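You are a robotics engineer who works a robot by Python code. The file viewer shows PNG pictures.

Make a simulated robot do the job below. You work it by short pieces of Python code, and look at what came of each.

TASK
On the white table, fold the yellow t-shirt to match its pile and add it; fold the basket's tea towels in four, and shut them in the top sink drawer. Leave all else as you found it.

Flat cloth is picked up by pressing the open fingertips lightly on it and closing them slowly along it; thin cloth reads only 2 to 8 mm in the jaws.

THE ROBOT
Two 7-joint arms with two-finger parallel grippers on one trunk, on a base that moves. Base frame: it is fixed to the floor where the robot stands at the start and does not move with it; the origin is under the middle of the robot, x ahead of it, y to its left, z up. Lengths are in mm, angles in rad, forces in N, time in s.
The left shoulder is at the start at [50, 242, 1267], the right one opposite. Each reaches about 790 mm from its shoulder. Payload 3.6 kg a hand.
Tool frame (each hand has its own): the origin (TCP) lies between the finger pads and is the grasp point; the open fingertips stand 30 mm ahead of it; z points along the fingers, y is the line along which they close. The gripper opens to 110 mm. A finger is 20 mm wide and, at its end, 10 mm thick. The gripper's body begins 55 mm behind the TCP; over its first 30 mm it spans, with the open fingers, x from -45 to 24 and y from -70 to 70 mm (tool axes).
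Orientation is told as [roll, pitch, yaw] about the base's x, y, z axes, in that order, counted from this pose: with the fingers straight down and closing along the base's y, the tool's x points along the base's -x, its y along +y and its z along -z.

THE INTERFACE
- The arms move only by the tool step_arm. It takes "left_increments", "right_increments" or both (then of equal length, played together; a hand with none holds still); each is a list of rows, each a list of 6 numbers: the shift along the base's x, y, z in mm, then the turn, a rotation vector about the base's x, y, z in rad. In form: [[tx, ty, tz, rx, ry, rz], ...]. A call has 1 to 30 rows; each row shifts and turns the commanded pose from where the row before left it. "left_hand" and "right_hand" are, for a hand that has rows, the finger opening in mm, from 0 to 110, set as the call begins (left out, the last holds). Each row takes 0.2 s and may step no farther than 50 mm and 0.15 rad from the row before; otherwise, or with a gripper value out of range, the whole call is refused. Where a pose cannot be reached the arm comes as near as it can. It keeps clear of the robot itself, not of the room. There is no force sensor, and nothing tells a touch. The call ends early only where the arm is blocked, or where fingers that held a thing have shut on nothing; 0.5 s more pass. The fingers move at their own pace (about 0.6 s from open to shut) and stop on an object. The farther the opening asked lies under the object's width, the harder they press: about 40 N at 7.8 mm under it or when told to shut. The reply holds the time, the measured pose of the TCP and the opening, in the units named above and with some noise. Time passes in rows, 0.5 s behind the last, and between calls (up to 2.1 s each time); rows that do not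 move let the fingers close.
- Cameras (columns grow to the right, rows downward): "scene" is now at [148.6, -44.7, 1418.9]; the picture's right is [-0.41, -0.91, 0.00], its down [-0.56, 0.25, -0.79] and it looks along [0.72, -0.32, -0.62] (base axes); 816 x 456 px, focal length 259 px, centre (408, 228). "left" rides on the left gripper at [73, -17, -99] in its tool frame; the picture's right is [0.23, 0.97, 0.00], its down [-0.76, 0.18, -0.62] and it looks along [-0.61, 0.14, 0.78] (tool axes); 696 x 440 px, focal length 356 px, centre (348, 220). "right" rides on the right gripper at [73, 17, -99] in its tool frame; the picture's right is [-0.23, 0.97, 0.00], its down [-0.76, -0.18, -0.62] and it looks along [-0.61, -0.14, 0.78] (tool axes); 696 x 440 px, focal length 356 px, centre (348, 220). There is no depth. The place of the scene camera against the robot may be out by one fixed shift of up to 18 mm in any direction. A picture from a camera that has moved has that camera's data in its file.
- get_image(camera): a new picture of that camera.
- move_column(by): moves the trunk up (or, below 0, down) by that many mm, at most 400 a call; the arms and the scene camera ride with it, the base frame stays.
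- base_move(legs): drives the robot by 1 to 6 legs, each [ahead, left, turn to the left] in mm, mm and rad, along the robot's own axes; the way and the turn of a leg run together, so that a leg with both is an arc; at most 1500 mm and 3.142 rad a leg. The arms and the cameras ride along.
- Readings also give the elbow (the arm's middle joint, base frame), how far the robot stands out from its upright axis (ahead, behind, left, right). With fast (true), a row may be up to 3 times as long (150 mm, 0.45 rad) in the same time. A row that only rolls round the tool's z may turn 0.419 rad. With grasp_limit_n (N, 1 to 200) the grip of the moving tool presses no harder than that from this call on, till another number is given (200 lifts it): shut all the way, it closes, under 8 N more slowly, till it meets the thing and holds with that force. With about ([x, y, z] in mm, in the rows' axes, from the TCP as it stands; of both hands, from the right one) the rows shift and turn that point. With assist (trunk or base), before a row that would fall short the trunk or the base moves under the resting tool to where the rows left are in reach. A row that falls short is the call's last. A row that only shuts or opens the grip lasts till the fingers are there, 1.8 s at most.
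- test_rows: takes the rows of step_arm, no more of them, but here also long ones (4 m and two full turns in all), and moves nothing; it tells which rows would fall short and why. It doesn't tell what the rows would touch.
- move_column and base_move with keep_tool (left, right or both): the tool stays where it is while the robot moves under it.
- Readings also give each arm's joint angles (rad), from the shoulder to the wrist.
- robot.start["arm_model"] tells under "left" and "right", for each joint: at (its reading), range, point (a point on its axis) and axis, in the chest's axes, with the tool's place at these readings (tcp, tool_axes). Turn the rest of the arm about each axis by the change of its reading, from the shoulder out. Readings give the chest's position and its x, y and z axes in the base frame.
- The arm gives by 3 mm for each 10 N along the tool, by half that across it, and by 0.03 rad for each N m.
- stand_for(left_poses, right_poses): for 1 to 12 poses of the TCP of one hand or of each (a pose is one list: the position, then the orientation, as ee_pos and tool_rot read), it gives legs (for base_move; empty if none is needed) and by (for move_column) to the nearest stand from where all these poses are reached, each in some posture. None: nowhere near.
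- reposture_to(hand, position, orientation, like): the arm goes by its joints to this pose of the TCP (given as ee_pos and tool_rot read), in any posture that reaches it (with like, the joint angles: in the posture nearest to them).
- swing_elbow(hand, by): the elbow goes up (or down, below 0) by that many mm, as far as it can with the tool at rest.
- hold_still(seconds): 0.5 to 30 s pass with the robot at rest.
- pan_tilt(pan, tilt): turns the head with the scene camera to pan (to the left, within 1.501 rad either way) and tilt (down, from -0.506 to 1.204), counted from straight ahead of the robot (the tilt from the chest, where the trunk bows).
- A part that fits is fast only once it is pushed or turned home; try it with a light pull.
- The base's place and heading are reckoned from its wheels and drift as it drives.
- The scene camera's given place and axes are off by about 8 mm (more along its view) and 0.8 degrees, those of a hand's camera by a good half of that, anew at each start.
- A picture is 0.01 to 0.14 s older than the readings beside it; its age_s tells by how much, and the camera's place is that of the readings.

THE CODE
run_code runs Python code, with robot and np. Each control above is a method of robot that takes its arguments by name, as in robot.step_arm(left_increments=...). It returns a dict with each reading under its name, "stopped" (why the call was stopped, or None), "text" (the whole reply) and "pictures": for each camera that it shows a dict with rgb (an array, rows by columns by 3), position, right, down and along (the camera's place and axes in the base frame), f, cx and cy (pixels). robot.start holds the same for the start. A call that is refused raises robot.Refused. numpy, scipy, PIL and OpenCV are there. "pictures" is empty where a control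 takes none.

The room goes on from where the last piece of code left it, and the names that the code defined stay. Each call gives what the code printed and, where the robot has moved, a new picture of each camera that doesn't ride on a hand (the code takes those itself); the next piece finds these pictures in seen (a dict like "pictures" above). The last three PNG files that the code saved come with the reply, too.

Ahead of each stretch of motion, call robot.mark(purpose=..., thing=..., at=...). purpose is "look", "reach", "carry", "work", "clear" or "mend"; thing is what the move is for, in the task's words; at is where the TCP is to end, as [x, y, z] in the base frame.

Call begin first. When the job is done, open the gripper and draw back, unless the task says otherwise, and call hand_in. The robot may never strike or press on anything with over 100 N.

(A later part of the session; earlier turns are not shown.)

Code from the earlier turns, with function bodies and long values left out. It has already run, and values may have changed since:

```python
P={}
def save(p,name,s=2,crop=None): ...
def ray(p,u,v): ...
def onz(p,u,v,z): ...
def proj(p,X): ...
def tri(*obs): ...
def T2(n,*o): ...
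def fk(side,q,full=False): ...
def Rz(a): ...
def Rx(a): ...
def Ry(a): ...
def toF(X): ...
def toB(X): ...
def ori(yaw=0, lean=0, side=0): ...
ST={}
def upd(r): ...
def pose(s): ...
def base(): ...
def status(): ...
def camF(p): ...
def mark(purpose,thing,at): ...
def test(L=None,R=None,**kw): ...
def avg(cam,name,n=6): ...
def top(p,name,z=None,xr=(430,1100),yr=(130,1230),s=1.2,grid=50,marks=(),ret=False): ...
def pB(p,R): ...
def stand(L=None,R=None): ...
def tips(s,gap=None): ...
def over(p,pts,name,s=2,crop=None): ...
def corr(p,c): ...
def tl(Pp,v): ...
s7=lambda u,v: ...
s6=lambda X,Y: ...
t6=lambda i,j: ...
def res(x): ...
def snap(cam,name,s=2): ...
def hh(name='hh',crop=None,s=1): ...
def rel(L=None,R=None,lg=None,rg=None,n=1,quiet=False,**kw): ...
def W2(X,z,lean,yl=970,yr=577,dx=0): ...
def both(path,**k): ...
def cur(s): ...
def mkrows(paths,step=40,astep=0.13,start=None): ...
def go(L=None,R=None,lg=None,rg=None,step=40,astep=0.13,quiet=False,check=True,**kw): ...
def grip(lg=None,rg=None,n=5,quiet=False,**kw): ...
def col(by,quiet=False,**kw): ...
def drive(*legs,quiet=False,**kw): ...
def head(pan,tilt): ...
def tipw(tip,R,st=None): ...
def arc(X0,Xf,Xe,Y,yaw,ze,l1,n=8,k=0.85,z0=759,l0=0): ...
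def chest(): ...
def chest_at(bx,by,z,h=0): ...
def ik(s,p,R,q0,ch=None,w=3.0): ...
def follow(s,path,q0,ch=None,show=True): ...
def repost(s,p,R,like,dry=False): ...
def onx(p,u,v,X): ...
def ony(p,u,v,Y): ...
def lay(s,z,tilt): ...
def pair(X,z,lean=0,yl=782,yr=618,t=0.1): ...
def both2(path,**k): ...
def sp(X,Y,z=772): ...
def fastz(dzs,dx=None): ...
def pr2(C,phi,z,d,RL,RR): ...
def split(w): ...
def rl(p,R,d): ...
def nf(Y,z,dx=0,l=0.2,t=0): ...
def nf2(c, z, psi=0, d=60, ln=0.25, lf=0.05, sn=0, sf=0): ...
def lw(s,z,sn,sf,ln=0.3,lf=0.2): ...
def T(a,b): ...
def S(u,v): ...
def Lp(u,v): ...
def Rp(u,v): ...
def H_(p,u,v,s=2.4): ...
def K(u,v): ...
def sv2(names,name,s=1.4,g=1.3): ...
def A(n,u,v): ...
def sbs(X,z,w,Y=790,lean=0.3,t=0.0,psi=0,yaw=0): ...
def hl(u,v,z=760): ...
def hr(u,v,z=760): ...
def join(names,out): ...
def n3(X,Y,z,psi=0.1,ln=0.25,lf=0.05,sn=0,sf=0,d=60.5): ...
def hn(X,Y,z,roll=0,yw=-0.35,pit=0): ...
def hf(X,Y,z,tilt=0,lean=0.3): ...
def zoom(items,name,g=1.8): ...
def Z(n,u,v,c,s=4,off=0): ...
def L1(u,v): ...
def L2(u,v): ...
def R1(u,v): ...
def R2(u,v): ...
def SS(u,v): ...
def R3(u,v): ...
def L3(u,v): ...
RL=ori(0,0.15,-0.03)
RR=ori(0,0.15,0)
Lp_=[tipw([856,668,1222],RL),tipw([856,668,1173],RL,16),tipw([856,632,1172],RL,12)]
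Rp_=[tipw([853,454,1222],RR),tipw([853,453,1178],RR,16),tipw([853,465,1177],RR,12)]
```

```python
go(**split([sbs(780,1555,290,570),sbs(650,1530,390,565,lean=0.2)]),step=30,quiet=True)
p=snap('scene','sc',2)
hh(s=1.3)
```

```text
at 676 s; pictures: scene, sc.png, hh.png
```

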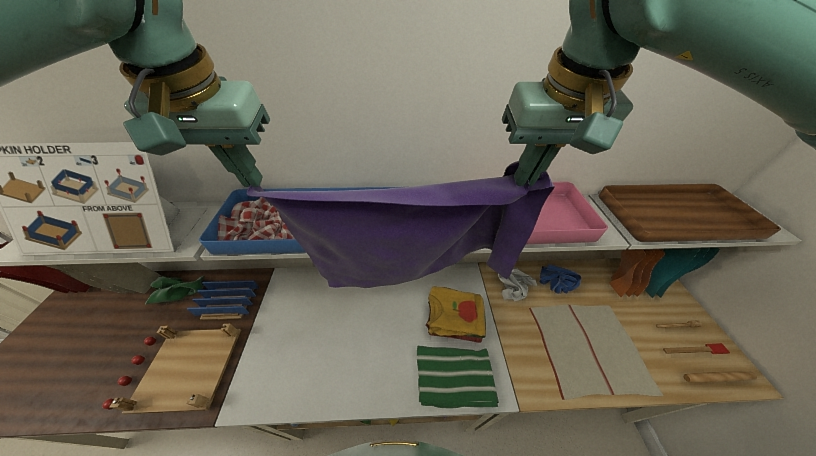

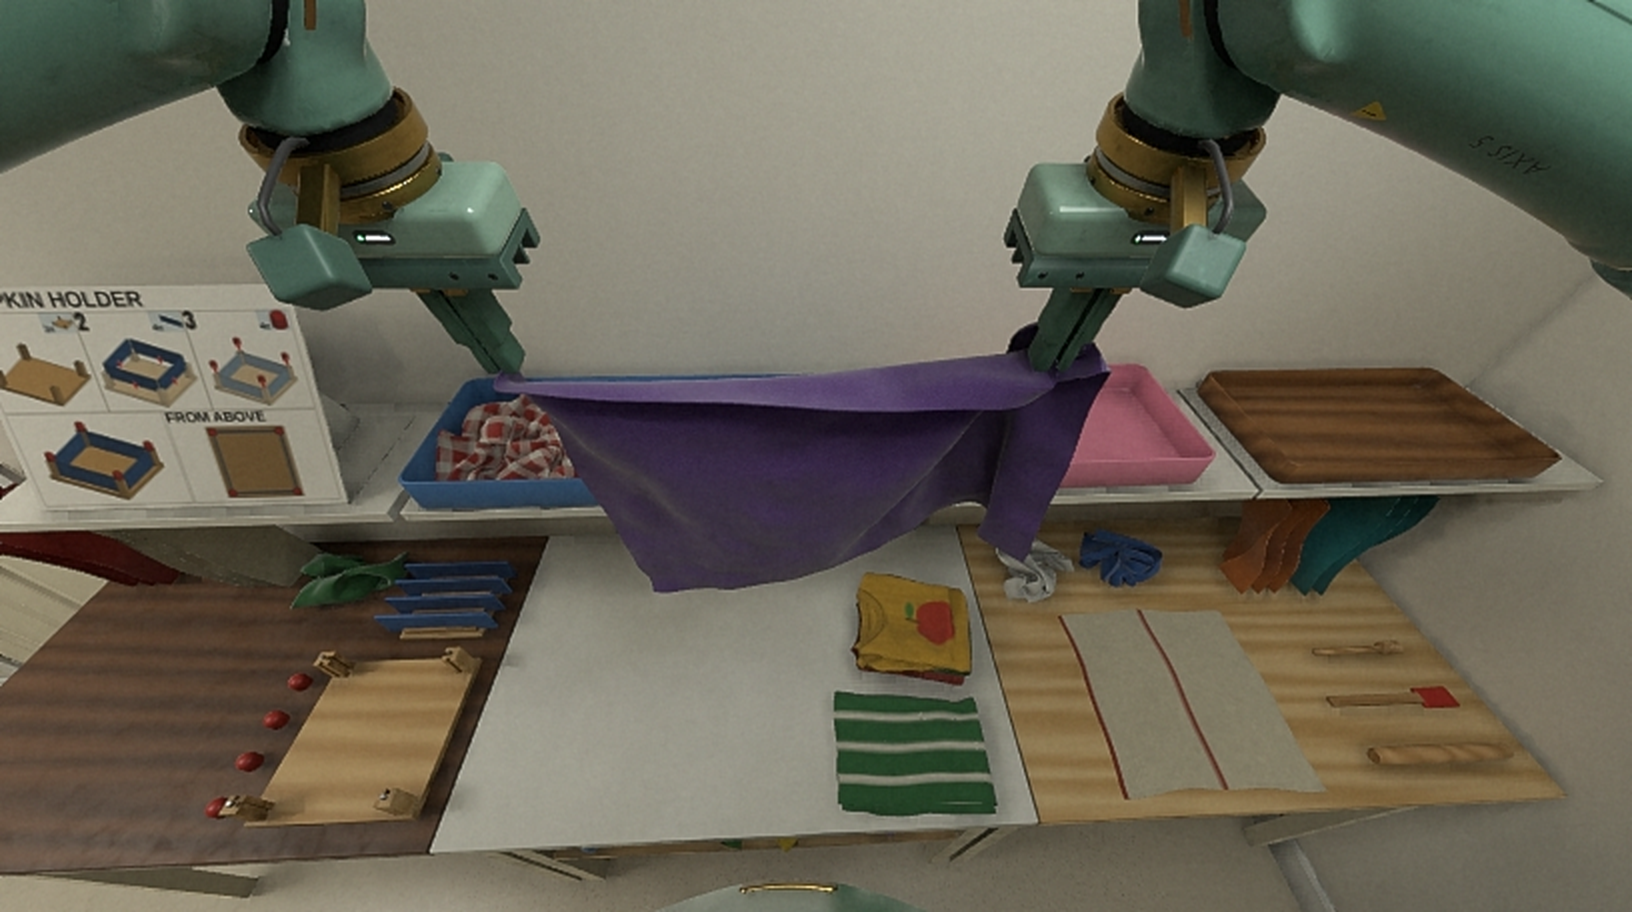

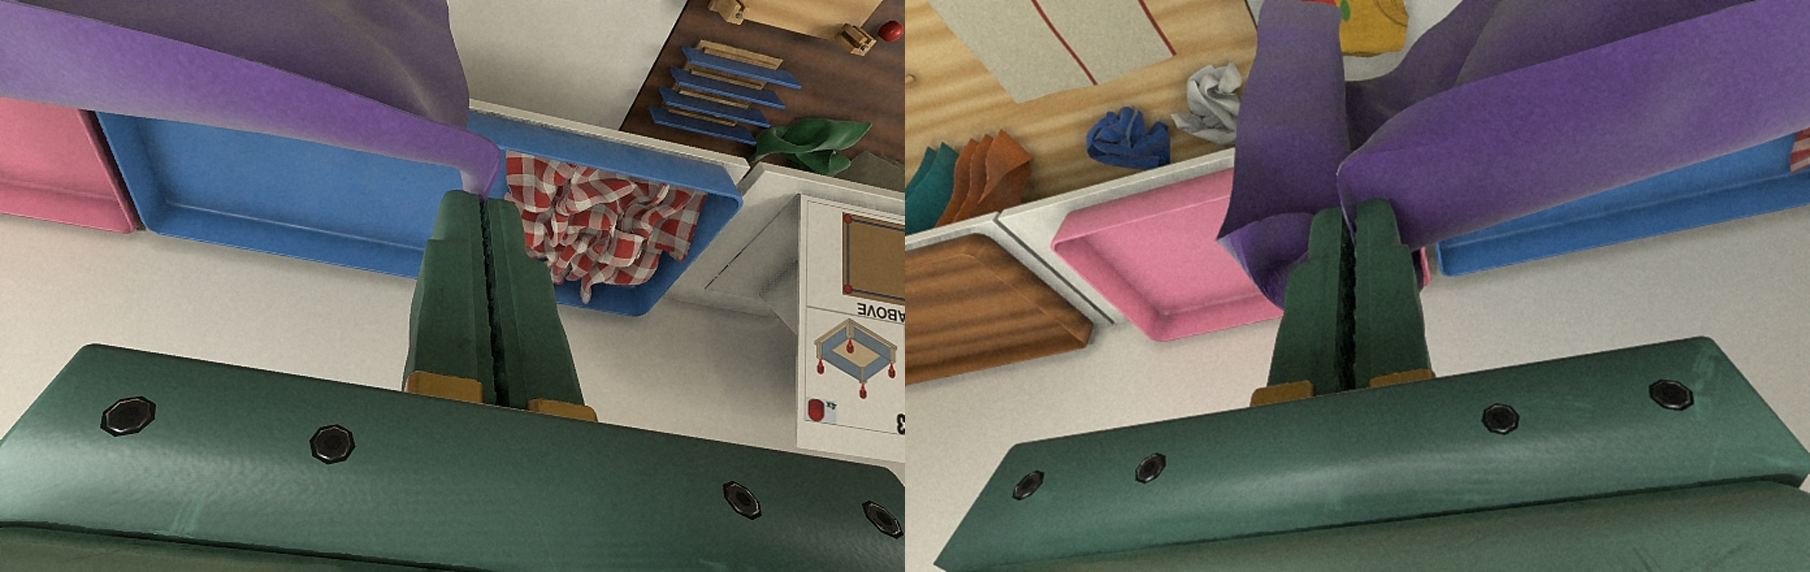

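```python
avg('scene','sc',5);avg('right','hr',4)
zoom([('sc',(440,130,580,300),6),('hr',(200,0,440,260),4)],'z',1.9)
p=P['sc']
for X in(650,670,690): print(X,[onx(p,u/2,v/2,X).round() for u,v in[(655,590),(800,575),(1022,562),(980,540),(1108,372)]])
```

```text
650 [array([ 650.,  725., 1205.]), array([ 650.,  554., 1235.]), array([ 650.,  306., 1257.]), array([ 650.,  364., 1300.]), array([ 650.,  319., 1519.])]
670 [array([ 670.,  736., 1170.]), array([ 670.,  555., 1201.]), array([ 670.,  291., 1225.]), array([ 670.,  352., 1271.]), array([ 670.,  304., 1503.])]
690 [array([ 690.,  748., 1135.]), array([ 690.,  555., 1168.]), array([ 690.,  275., 1193.]), array([ 690.,  340., 1242.]), array([ 690.,  290., 1488.])]
at 677 s; pictures: z.png
```

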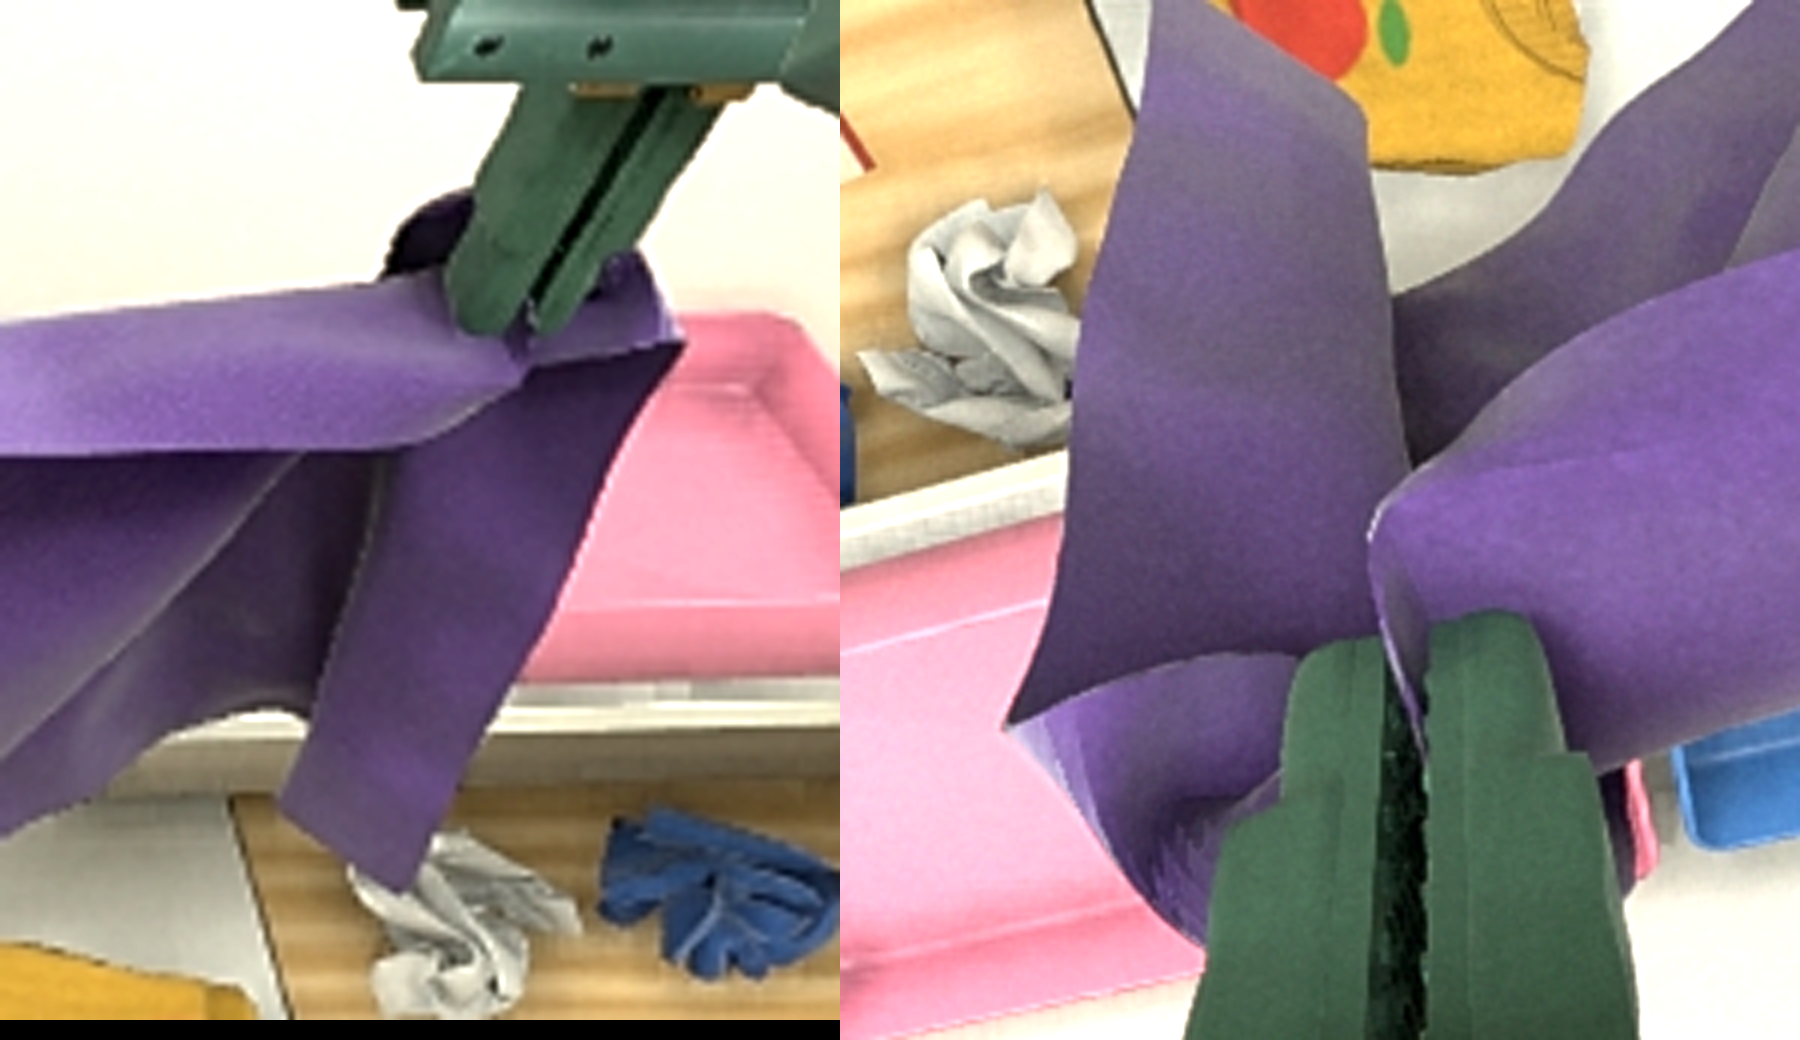

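```python
mark('carry','purple tea towel to the white table',[530,830,800])
go(**split([sbs(700,1525,378,590,lean=0.3,t=0.05)]),quiet=True)
drive([-5,235,0],quiet=True)
col(-355,quiet=True)
print(pose('left')[0],pose('right')[0],base())
W=378;Yc=835
ws=[sbs(725,1110,W,Yc,lean=0.3,t=0.05),sbs(715,1060,W,Yc,lean=0.3,t=0.05),sbs(640,960,W,Yc,lean=0.25,t=0.05),sbs(570,860,W,Yc,lean=0.2,t=0.05),sbs(525,790,W,Yc,lean=0.15,t=0.05),sbs(520,772,W,Yc,lean=0.15,t=0.05)]
go(**split(ws),step=28)
p=avg('scene','sc',3)
top(p,'top',760,(440,900),(430,1150),1.8)
hh(s=1.3)
```

```text
[ 687.7 1017.9 1199.9] [ 688.4  637.7 1199.7] (np.float64(224.82987795313514), np.float64(792.5352585087796), -0.007000000000000117)
left [ 515.6 1024.5  801.9] rpy [-0.05, -0.15, -0.0] gap 0.9 elb [ 424.5 1281.7 1126. ] q [0.98, 1.01, -1.83, 2.16, 0.93, -1.28, 1.82]
right [514.5 643.5 802. ] rpy [0.05, -0.15, -0.0] gap 2.9 elb [ 488.7  370.1 1107. ] q [1.11, 0.69, -1.97, 2.12, 1.0, -1.42, 2.12]
base [224.83, 792.535, -0.007] chest [ 259.4  792.  1254. ] bow 0.094 t 693.2 stopped None
at 693 s; pictures: scene, top.png, hh.png
```

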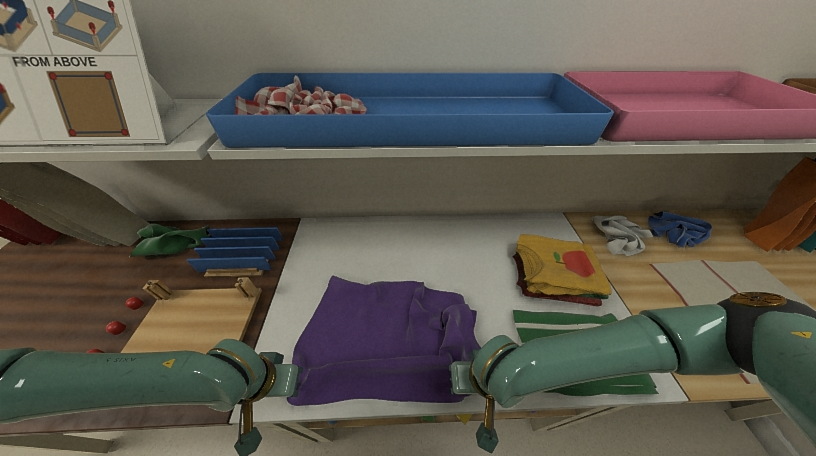

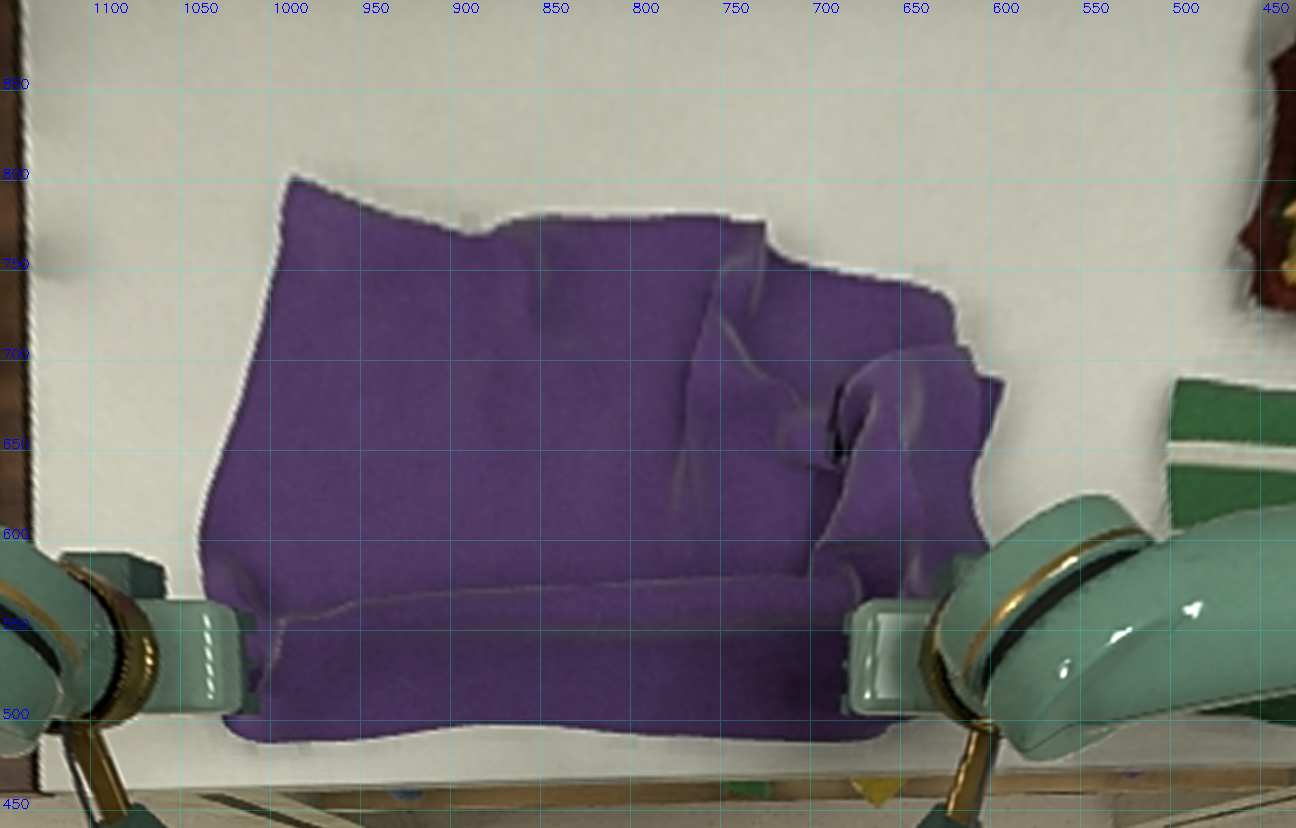

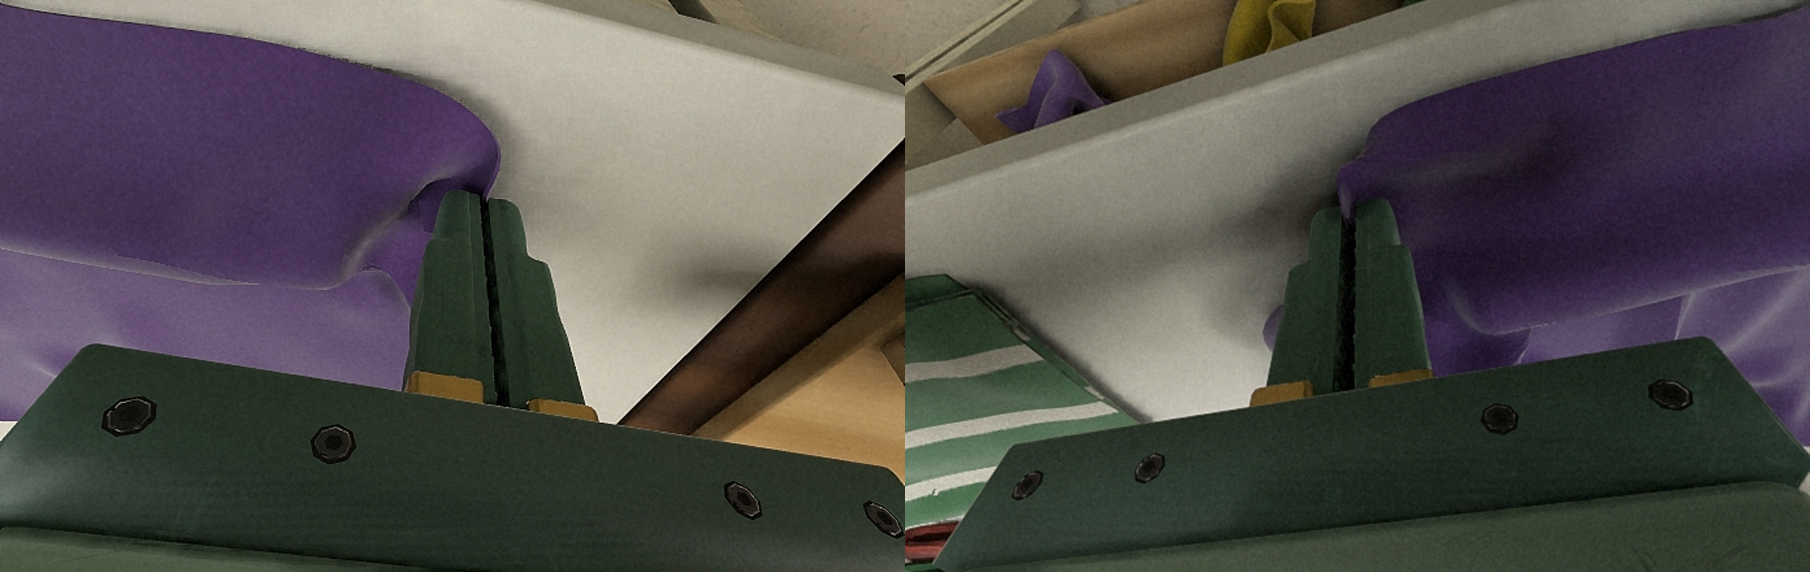

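```python
mark('mend','purple tea towel (right corner)',[530,590,860])
grip(None,50,n=2,quiet=True,grasp_limit_n=200)
go(R=[tipw([520,642,805],ori(0,0.15,0.05)),tipw([560,600,860],ori(0,0.15,0.15))],step=30,quiet=True)
p=avg('scene','sc',4)
top(p,'top',762,(440,840),(520,1080),2.4)
avg('right','hr',4);zoom([('hr',(0,0,696,440),2)],'z',1.9)
```

```text
at 696 s; pictures: scene, top.png, z.png
```

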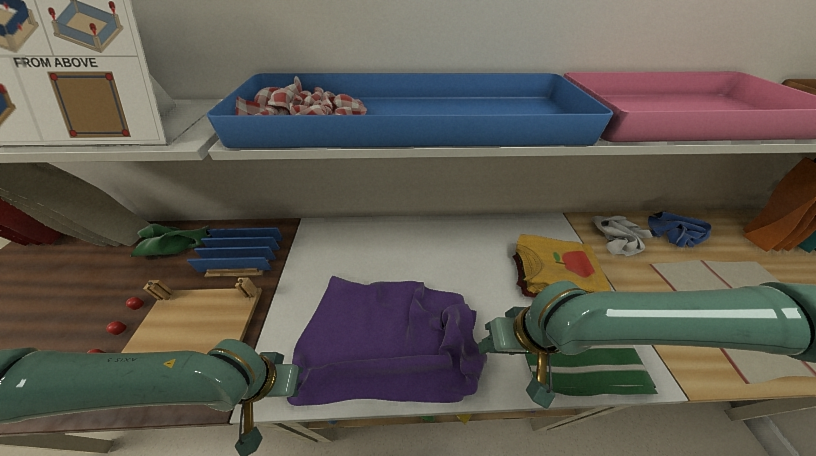

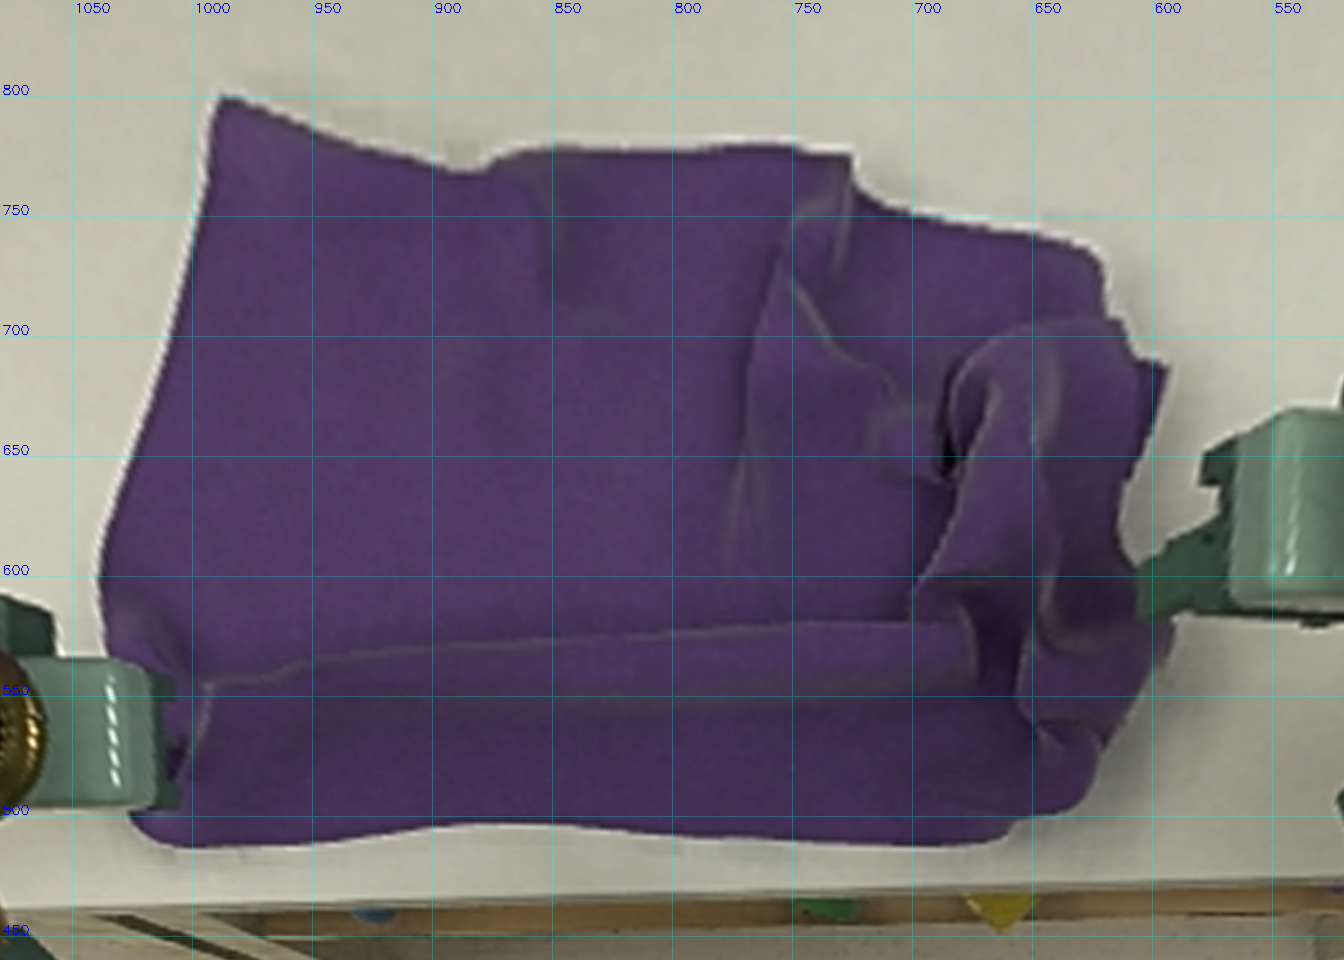

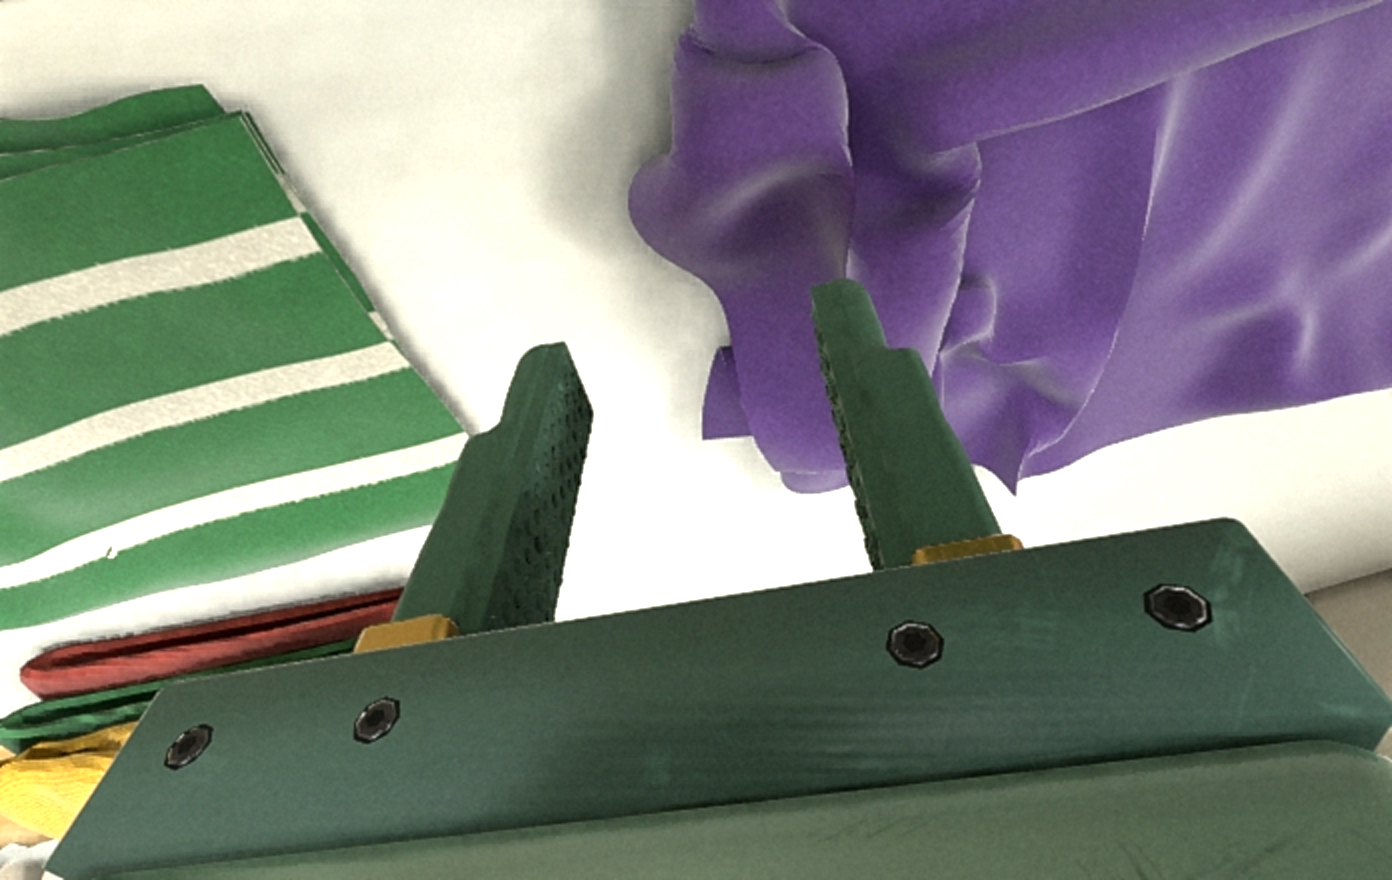

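```python
go(R=[tipw([505,605,825],ori(0,0.1,0.1))],step=30,quiet=True,rg=70)
avg('right','hr2',4);zoom([('hr2',(150,0,550,300),3.5)],'z',2.2)
save(P['sc'],'z2',8,(420,330,510,420))
```

```text
at 697 s; pictures: scene, z.png, z2.png
```

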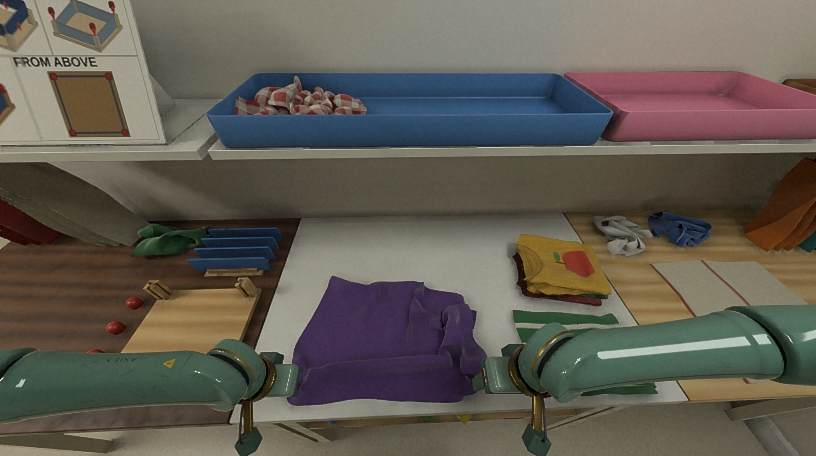

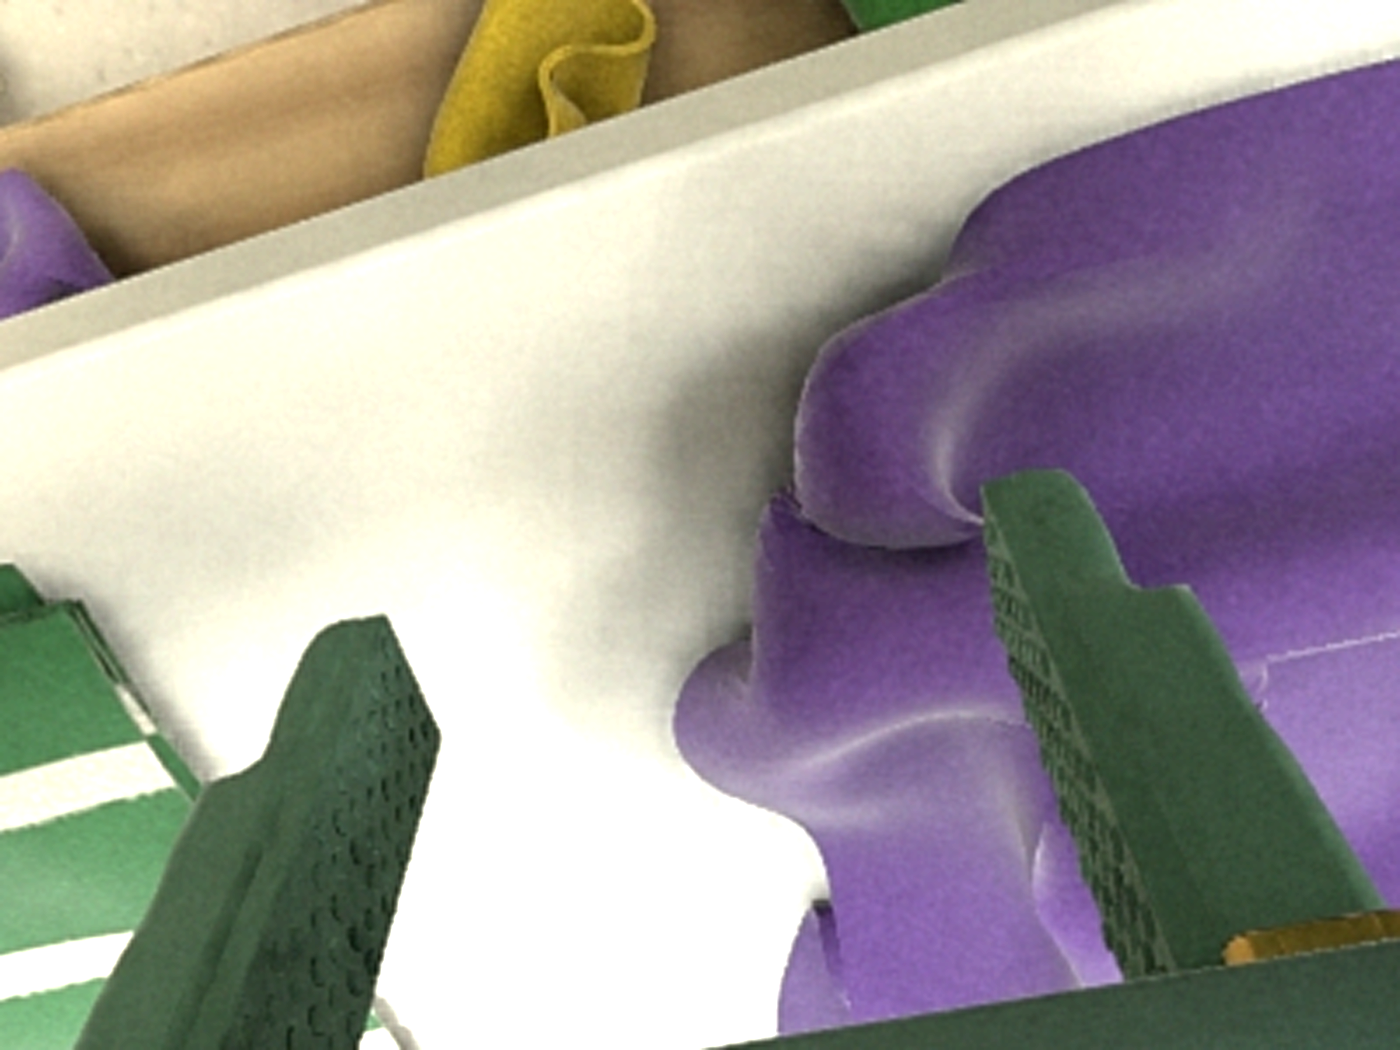

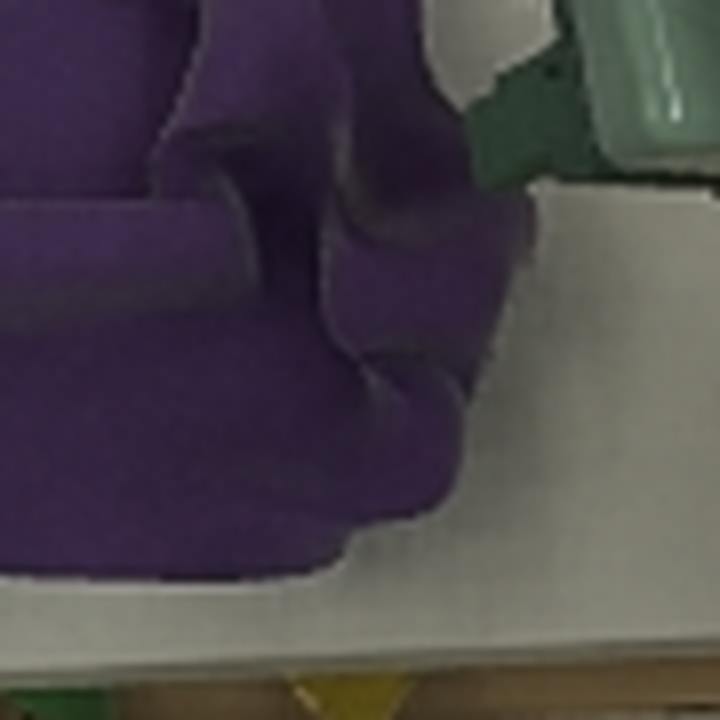

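```python
def Q(u,v): return (P['hr2'],150+u/3.5,v/3.5)
def Q0(u,v): return (P['hr'],u/2,v/2)
def QS(u,v): return (P['sc'],420+u/8,330+v/8)
print('crease',tri(Q(785,492),Q0(688,32),QS(470,405)))
print('lobe2',tri(Q(675,715),Q0(629,205)))
for z in(762,772,782): print(z,[onz(*Q(u,v),z).round() for u,v in[(950,280),(830,345),(797,440),(880,545),(1050,158)]],[onz(*QS(u,v),z).round() for u,v in[(350,535),(440,510),(462,440)]])
```

```text
crease (array([527.5, 620.8, 766.1]), [array([-0.8,  0. ]), array([ 0.7, -2.9]), array([ 0. , -0.7])])
lobe2 (array([575.7, 591.4, 758.3]), [array([-0.8,  0.1]), array([ 0.8, -0.1])])
762 [array([501., 652., 762.]), array([506., 633., 762.]), array([521., 625., 762.]), array([546., 636., 762.]), array([487., 668., 762.])] [array([498., 658., 762.]), array([503., 633., 762.]), array([519., 624., 762.])]
772 [array([497., 650., 772.]), array([501., 631., 772.]), array([515., 624., 772.]), array([539., 635., 772.]), array([483., 665., 772.])] [array([496., 660., 772.]), array([501., 635., 772.]), array([517., 626., 772.])]
782 [array([492., 647., 782.]), array([496., 630., 782.]), array([510., 623., 782.]), array([531., 633., 782.]), array([479., 662., 782.])] [array([494., 662., 782.]), array([499., 638., 782.]), array([514., 629., 782.])]
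at 697 s; pictures: none, as the robot has not moved
```

```python
RR=ori(0,0.08,0.02)
go(R=[tipw([504,645,780],RR),tipw([504,645,755],RR,10)],rg=44,step=30,quiet=True)
grip(None,0,n=4,grasp_limit_n=35)
if ST['right_finger_gap']>0.6:
    mark('work','purple tea towel (first fold)',[445,800,1150])
    go([tipw([525,1022,790],ori(0,0.12,-0.05)),tipw([570,1015,900],ori(0,0.15,-0.05))],[tipw([510,645,780],RR),tipw([570,630,900],ori(0,0.15,0.05))],step=25)
hh(s=1.3)
```

```text
left [ 515.3 1024.4  801.9] rpy [-0.05, -0.15, -0.0] gap 0.9 elb [ 424.5 1281.7 1126. ] q [0.97, 1.01, -1.83, 2.16, 0.93, -1.28, 1.82]
right [501.2 644.7 789.7] rpy [0.03, -0.08, -0.0] gap 2.6 elb [ 491.   377.4 1102.9] q [1.1, 0.66, -1.99, 2.08, 1.07, -1.4, 2.1]
base [224.841, 792.436, -0.007] chest [ 259.   792.7 1254.5] bow 0.094 t 700.6 stopped None
left [ 566.1 1015.2  930.5] rpy [-0.05, -0.15, 0.0] gap 0.9 elb [ 446.6 1291.  1188. ] q [1.31, 1.06, -1.71, 2.33, 1.44, -1.53, 1.82]
right [564.2 627.9 930.8] rpy [0.05, -0.15, 0.0] gap 2.6 elb [ 503.   341.4 1196.1] q [1.45, 0.81, -1.87, 2.3, 1.45, -1.53, 2.03]
base [224.83, 792.535, -0.007] chest [ 259.2  792.4 1254.9] bow 0.094 t 702.7 stopped None
at 703 s; pictures: scene, hh.png
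```

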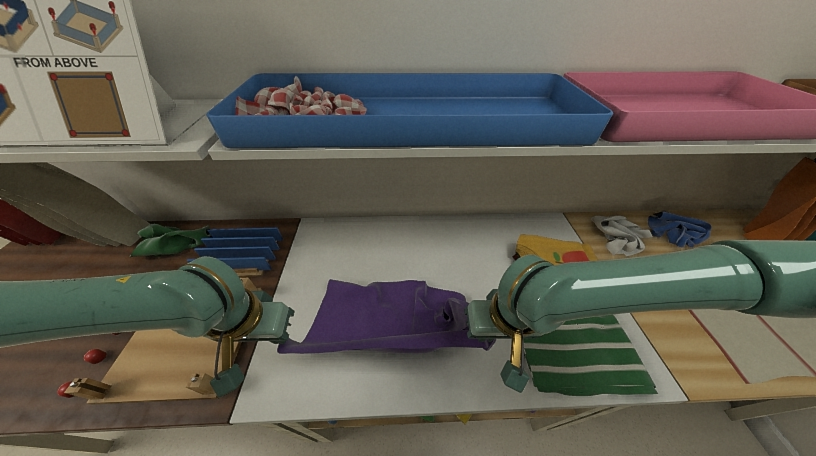

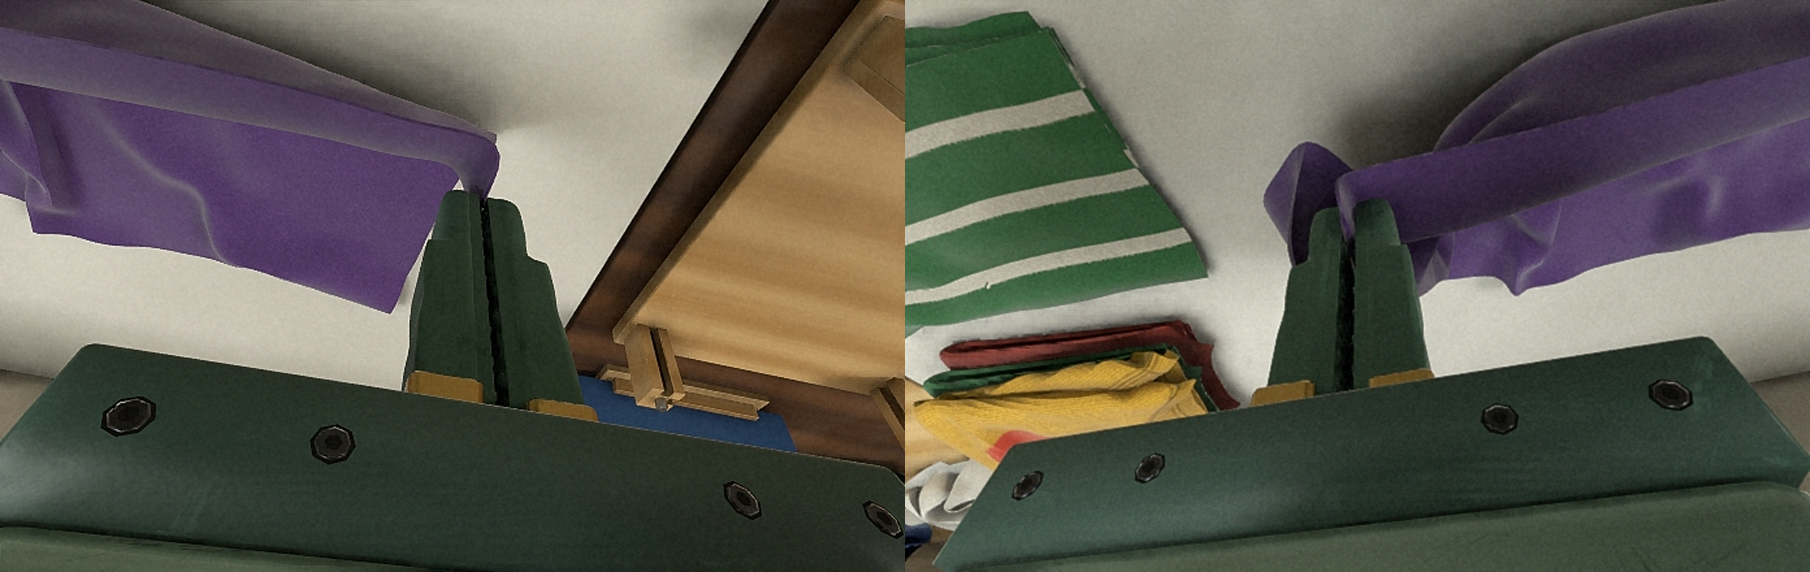

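```python
W=378
go(**split([sbs(600,1010,W,815,lean=0.15,t=0.1),sbs(605,1115,W,815,lean=0.1,t=0.1)]),step=35,quiet=True)
drive([-165,0,0],quiet=True)
p=snap('scene','sc',2)
hh(s=1.3)
```

```text
at 710 s; pictures: scene, sc.png, hh.png
```

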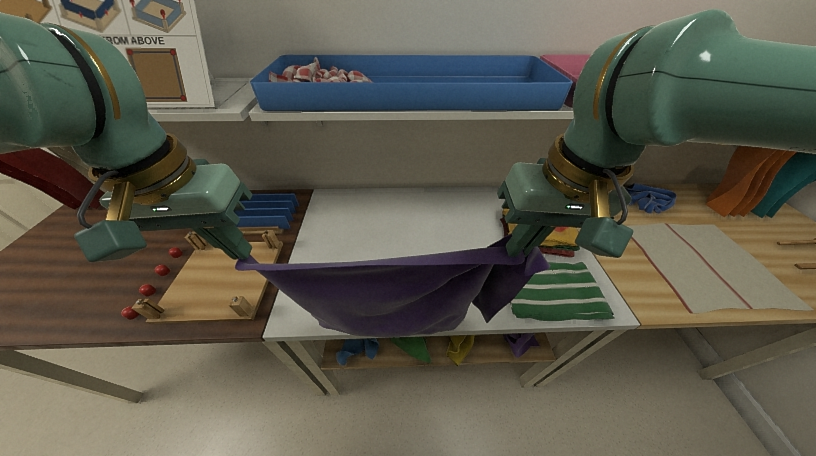

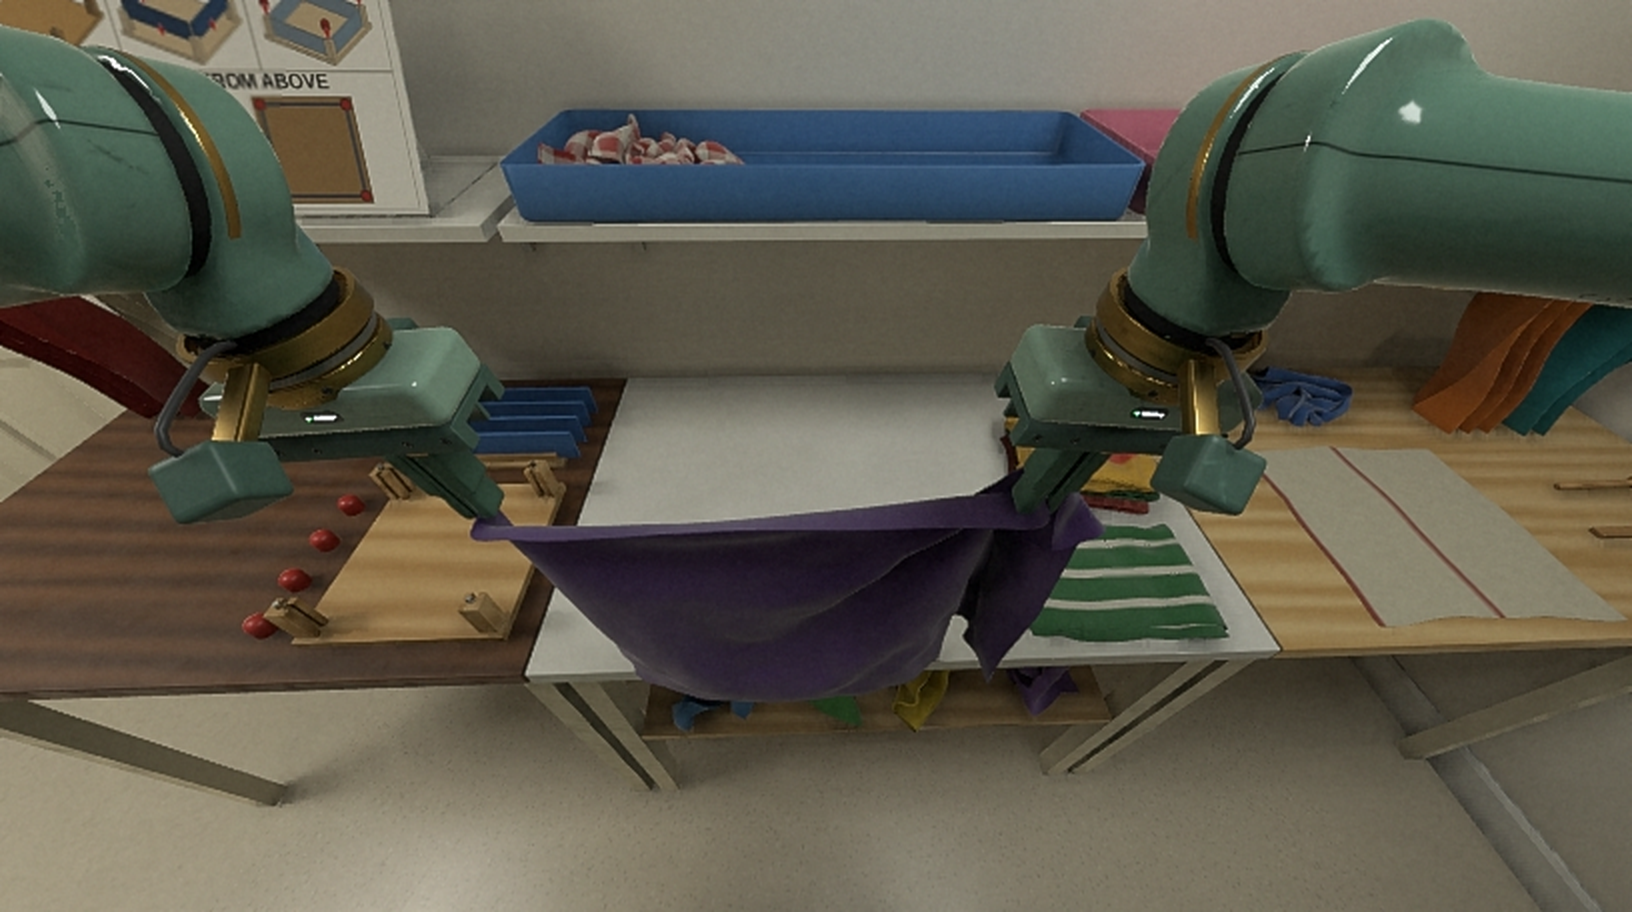

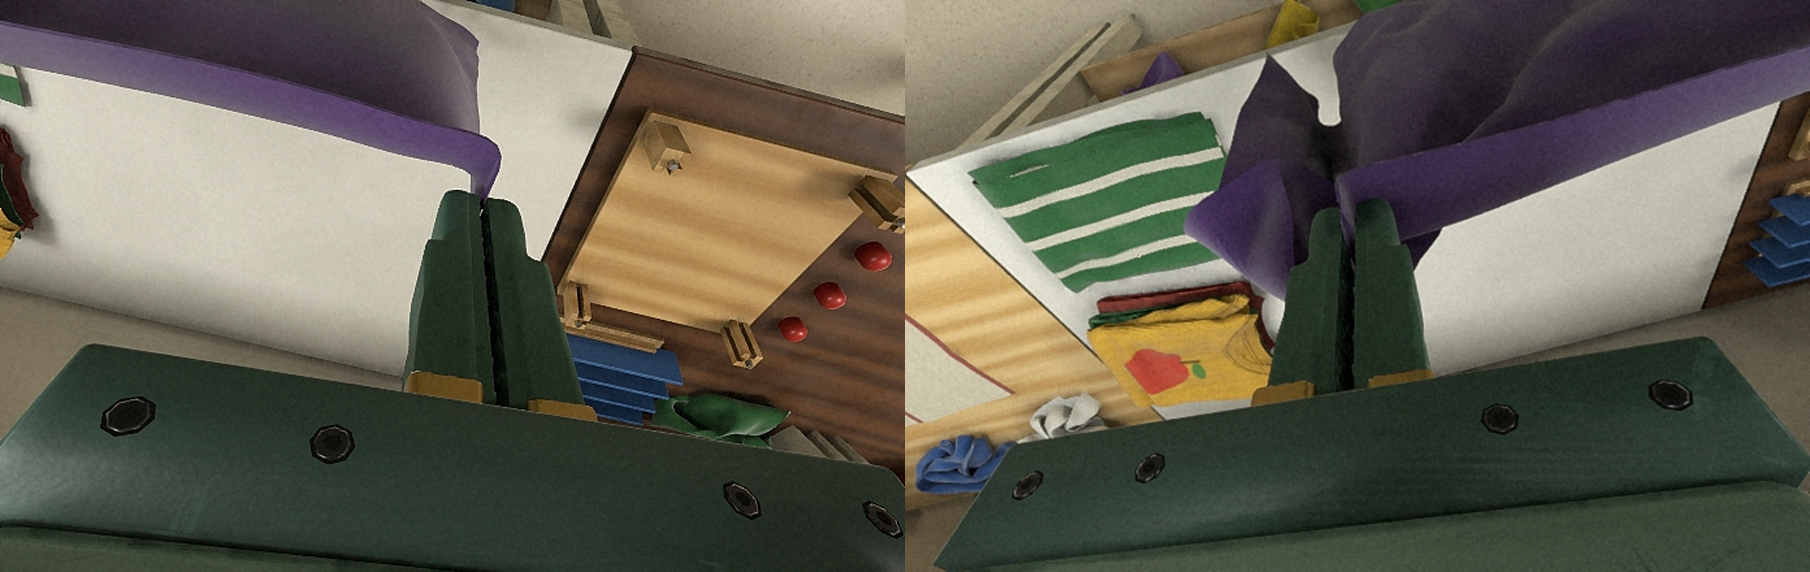

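```python
mark('mend','purple tea towel (turn it to its plain corners)',[790,835,805])
W=376;Yc=830
ws=[sbs(405,1100,W,Yc,lean=0.0,t=0.1),sbs(405,1010,W,Yc,lean=0.0,t=0.1),sbs(470,995,W,Yc,lean=0.0,t=0.1),sbs(560,940,W,Yc,lean=0.1,t=0.1),sbs(650,860,W,Yc,lean=0.2,t=0.1)]
go(**split(ws),step=28,quiet=True)
drive([110,0,0],quiet=True)
go(**split([sbs(800,800,W,Yc,lean=0.35,t=0.1),sbs(815,776,W,Yc,lean=0.4,t=0.1)]),step=25)
p=avg('scene','sc',4)
top(p,'top',762,(440,900),(430,1150),1.8)
```

```text
left [ 802.8 1021.2  803.6] rpy [-0.1, -0.4, 0.0] gap 1.0 elb [ 480.8 1124.7 1102.2] q [1.12, 0.39, -1.45, 0.79, 1.38, -0.88, 0.72]
right [802.2 639.2 804.1] rpy [0.1, -0.4, 0.0] gap 2.6 elb [ 493.7  509.6 1107.9] q [1.18, 0.22, -1.61, 0.72, 1.4, -0.86, 0.86]
base [164.479, 792.494, -0.006] chest [ 201.6  793.  1255.2] bow 0.094 t 719.1 stopped None
at 719 s; pictures: scene, top.png
```

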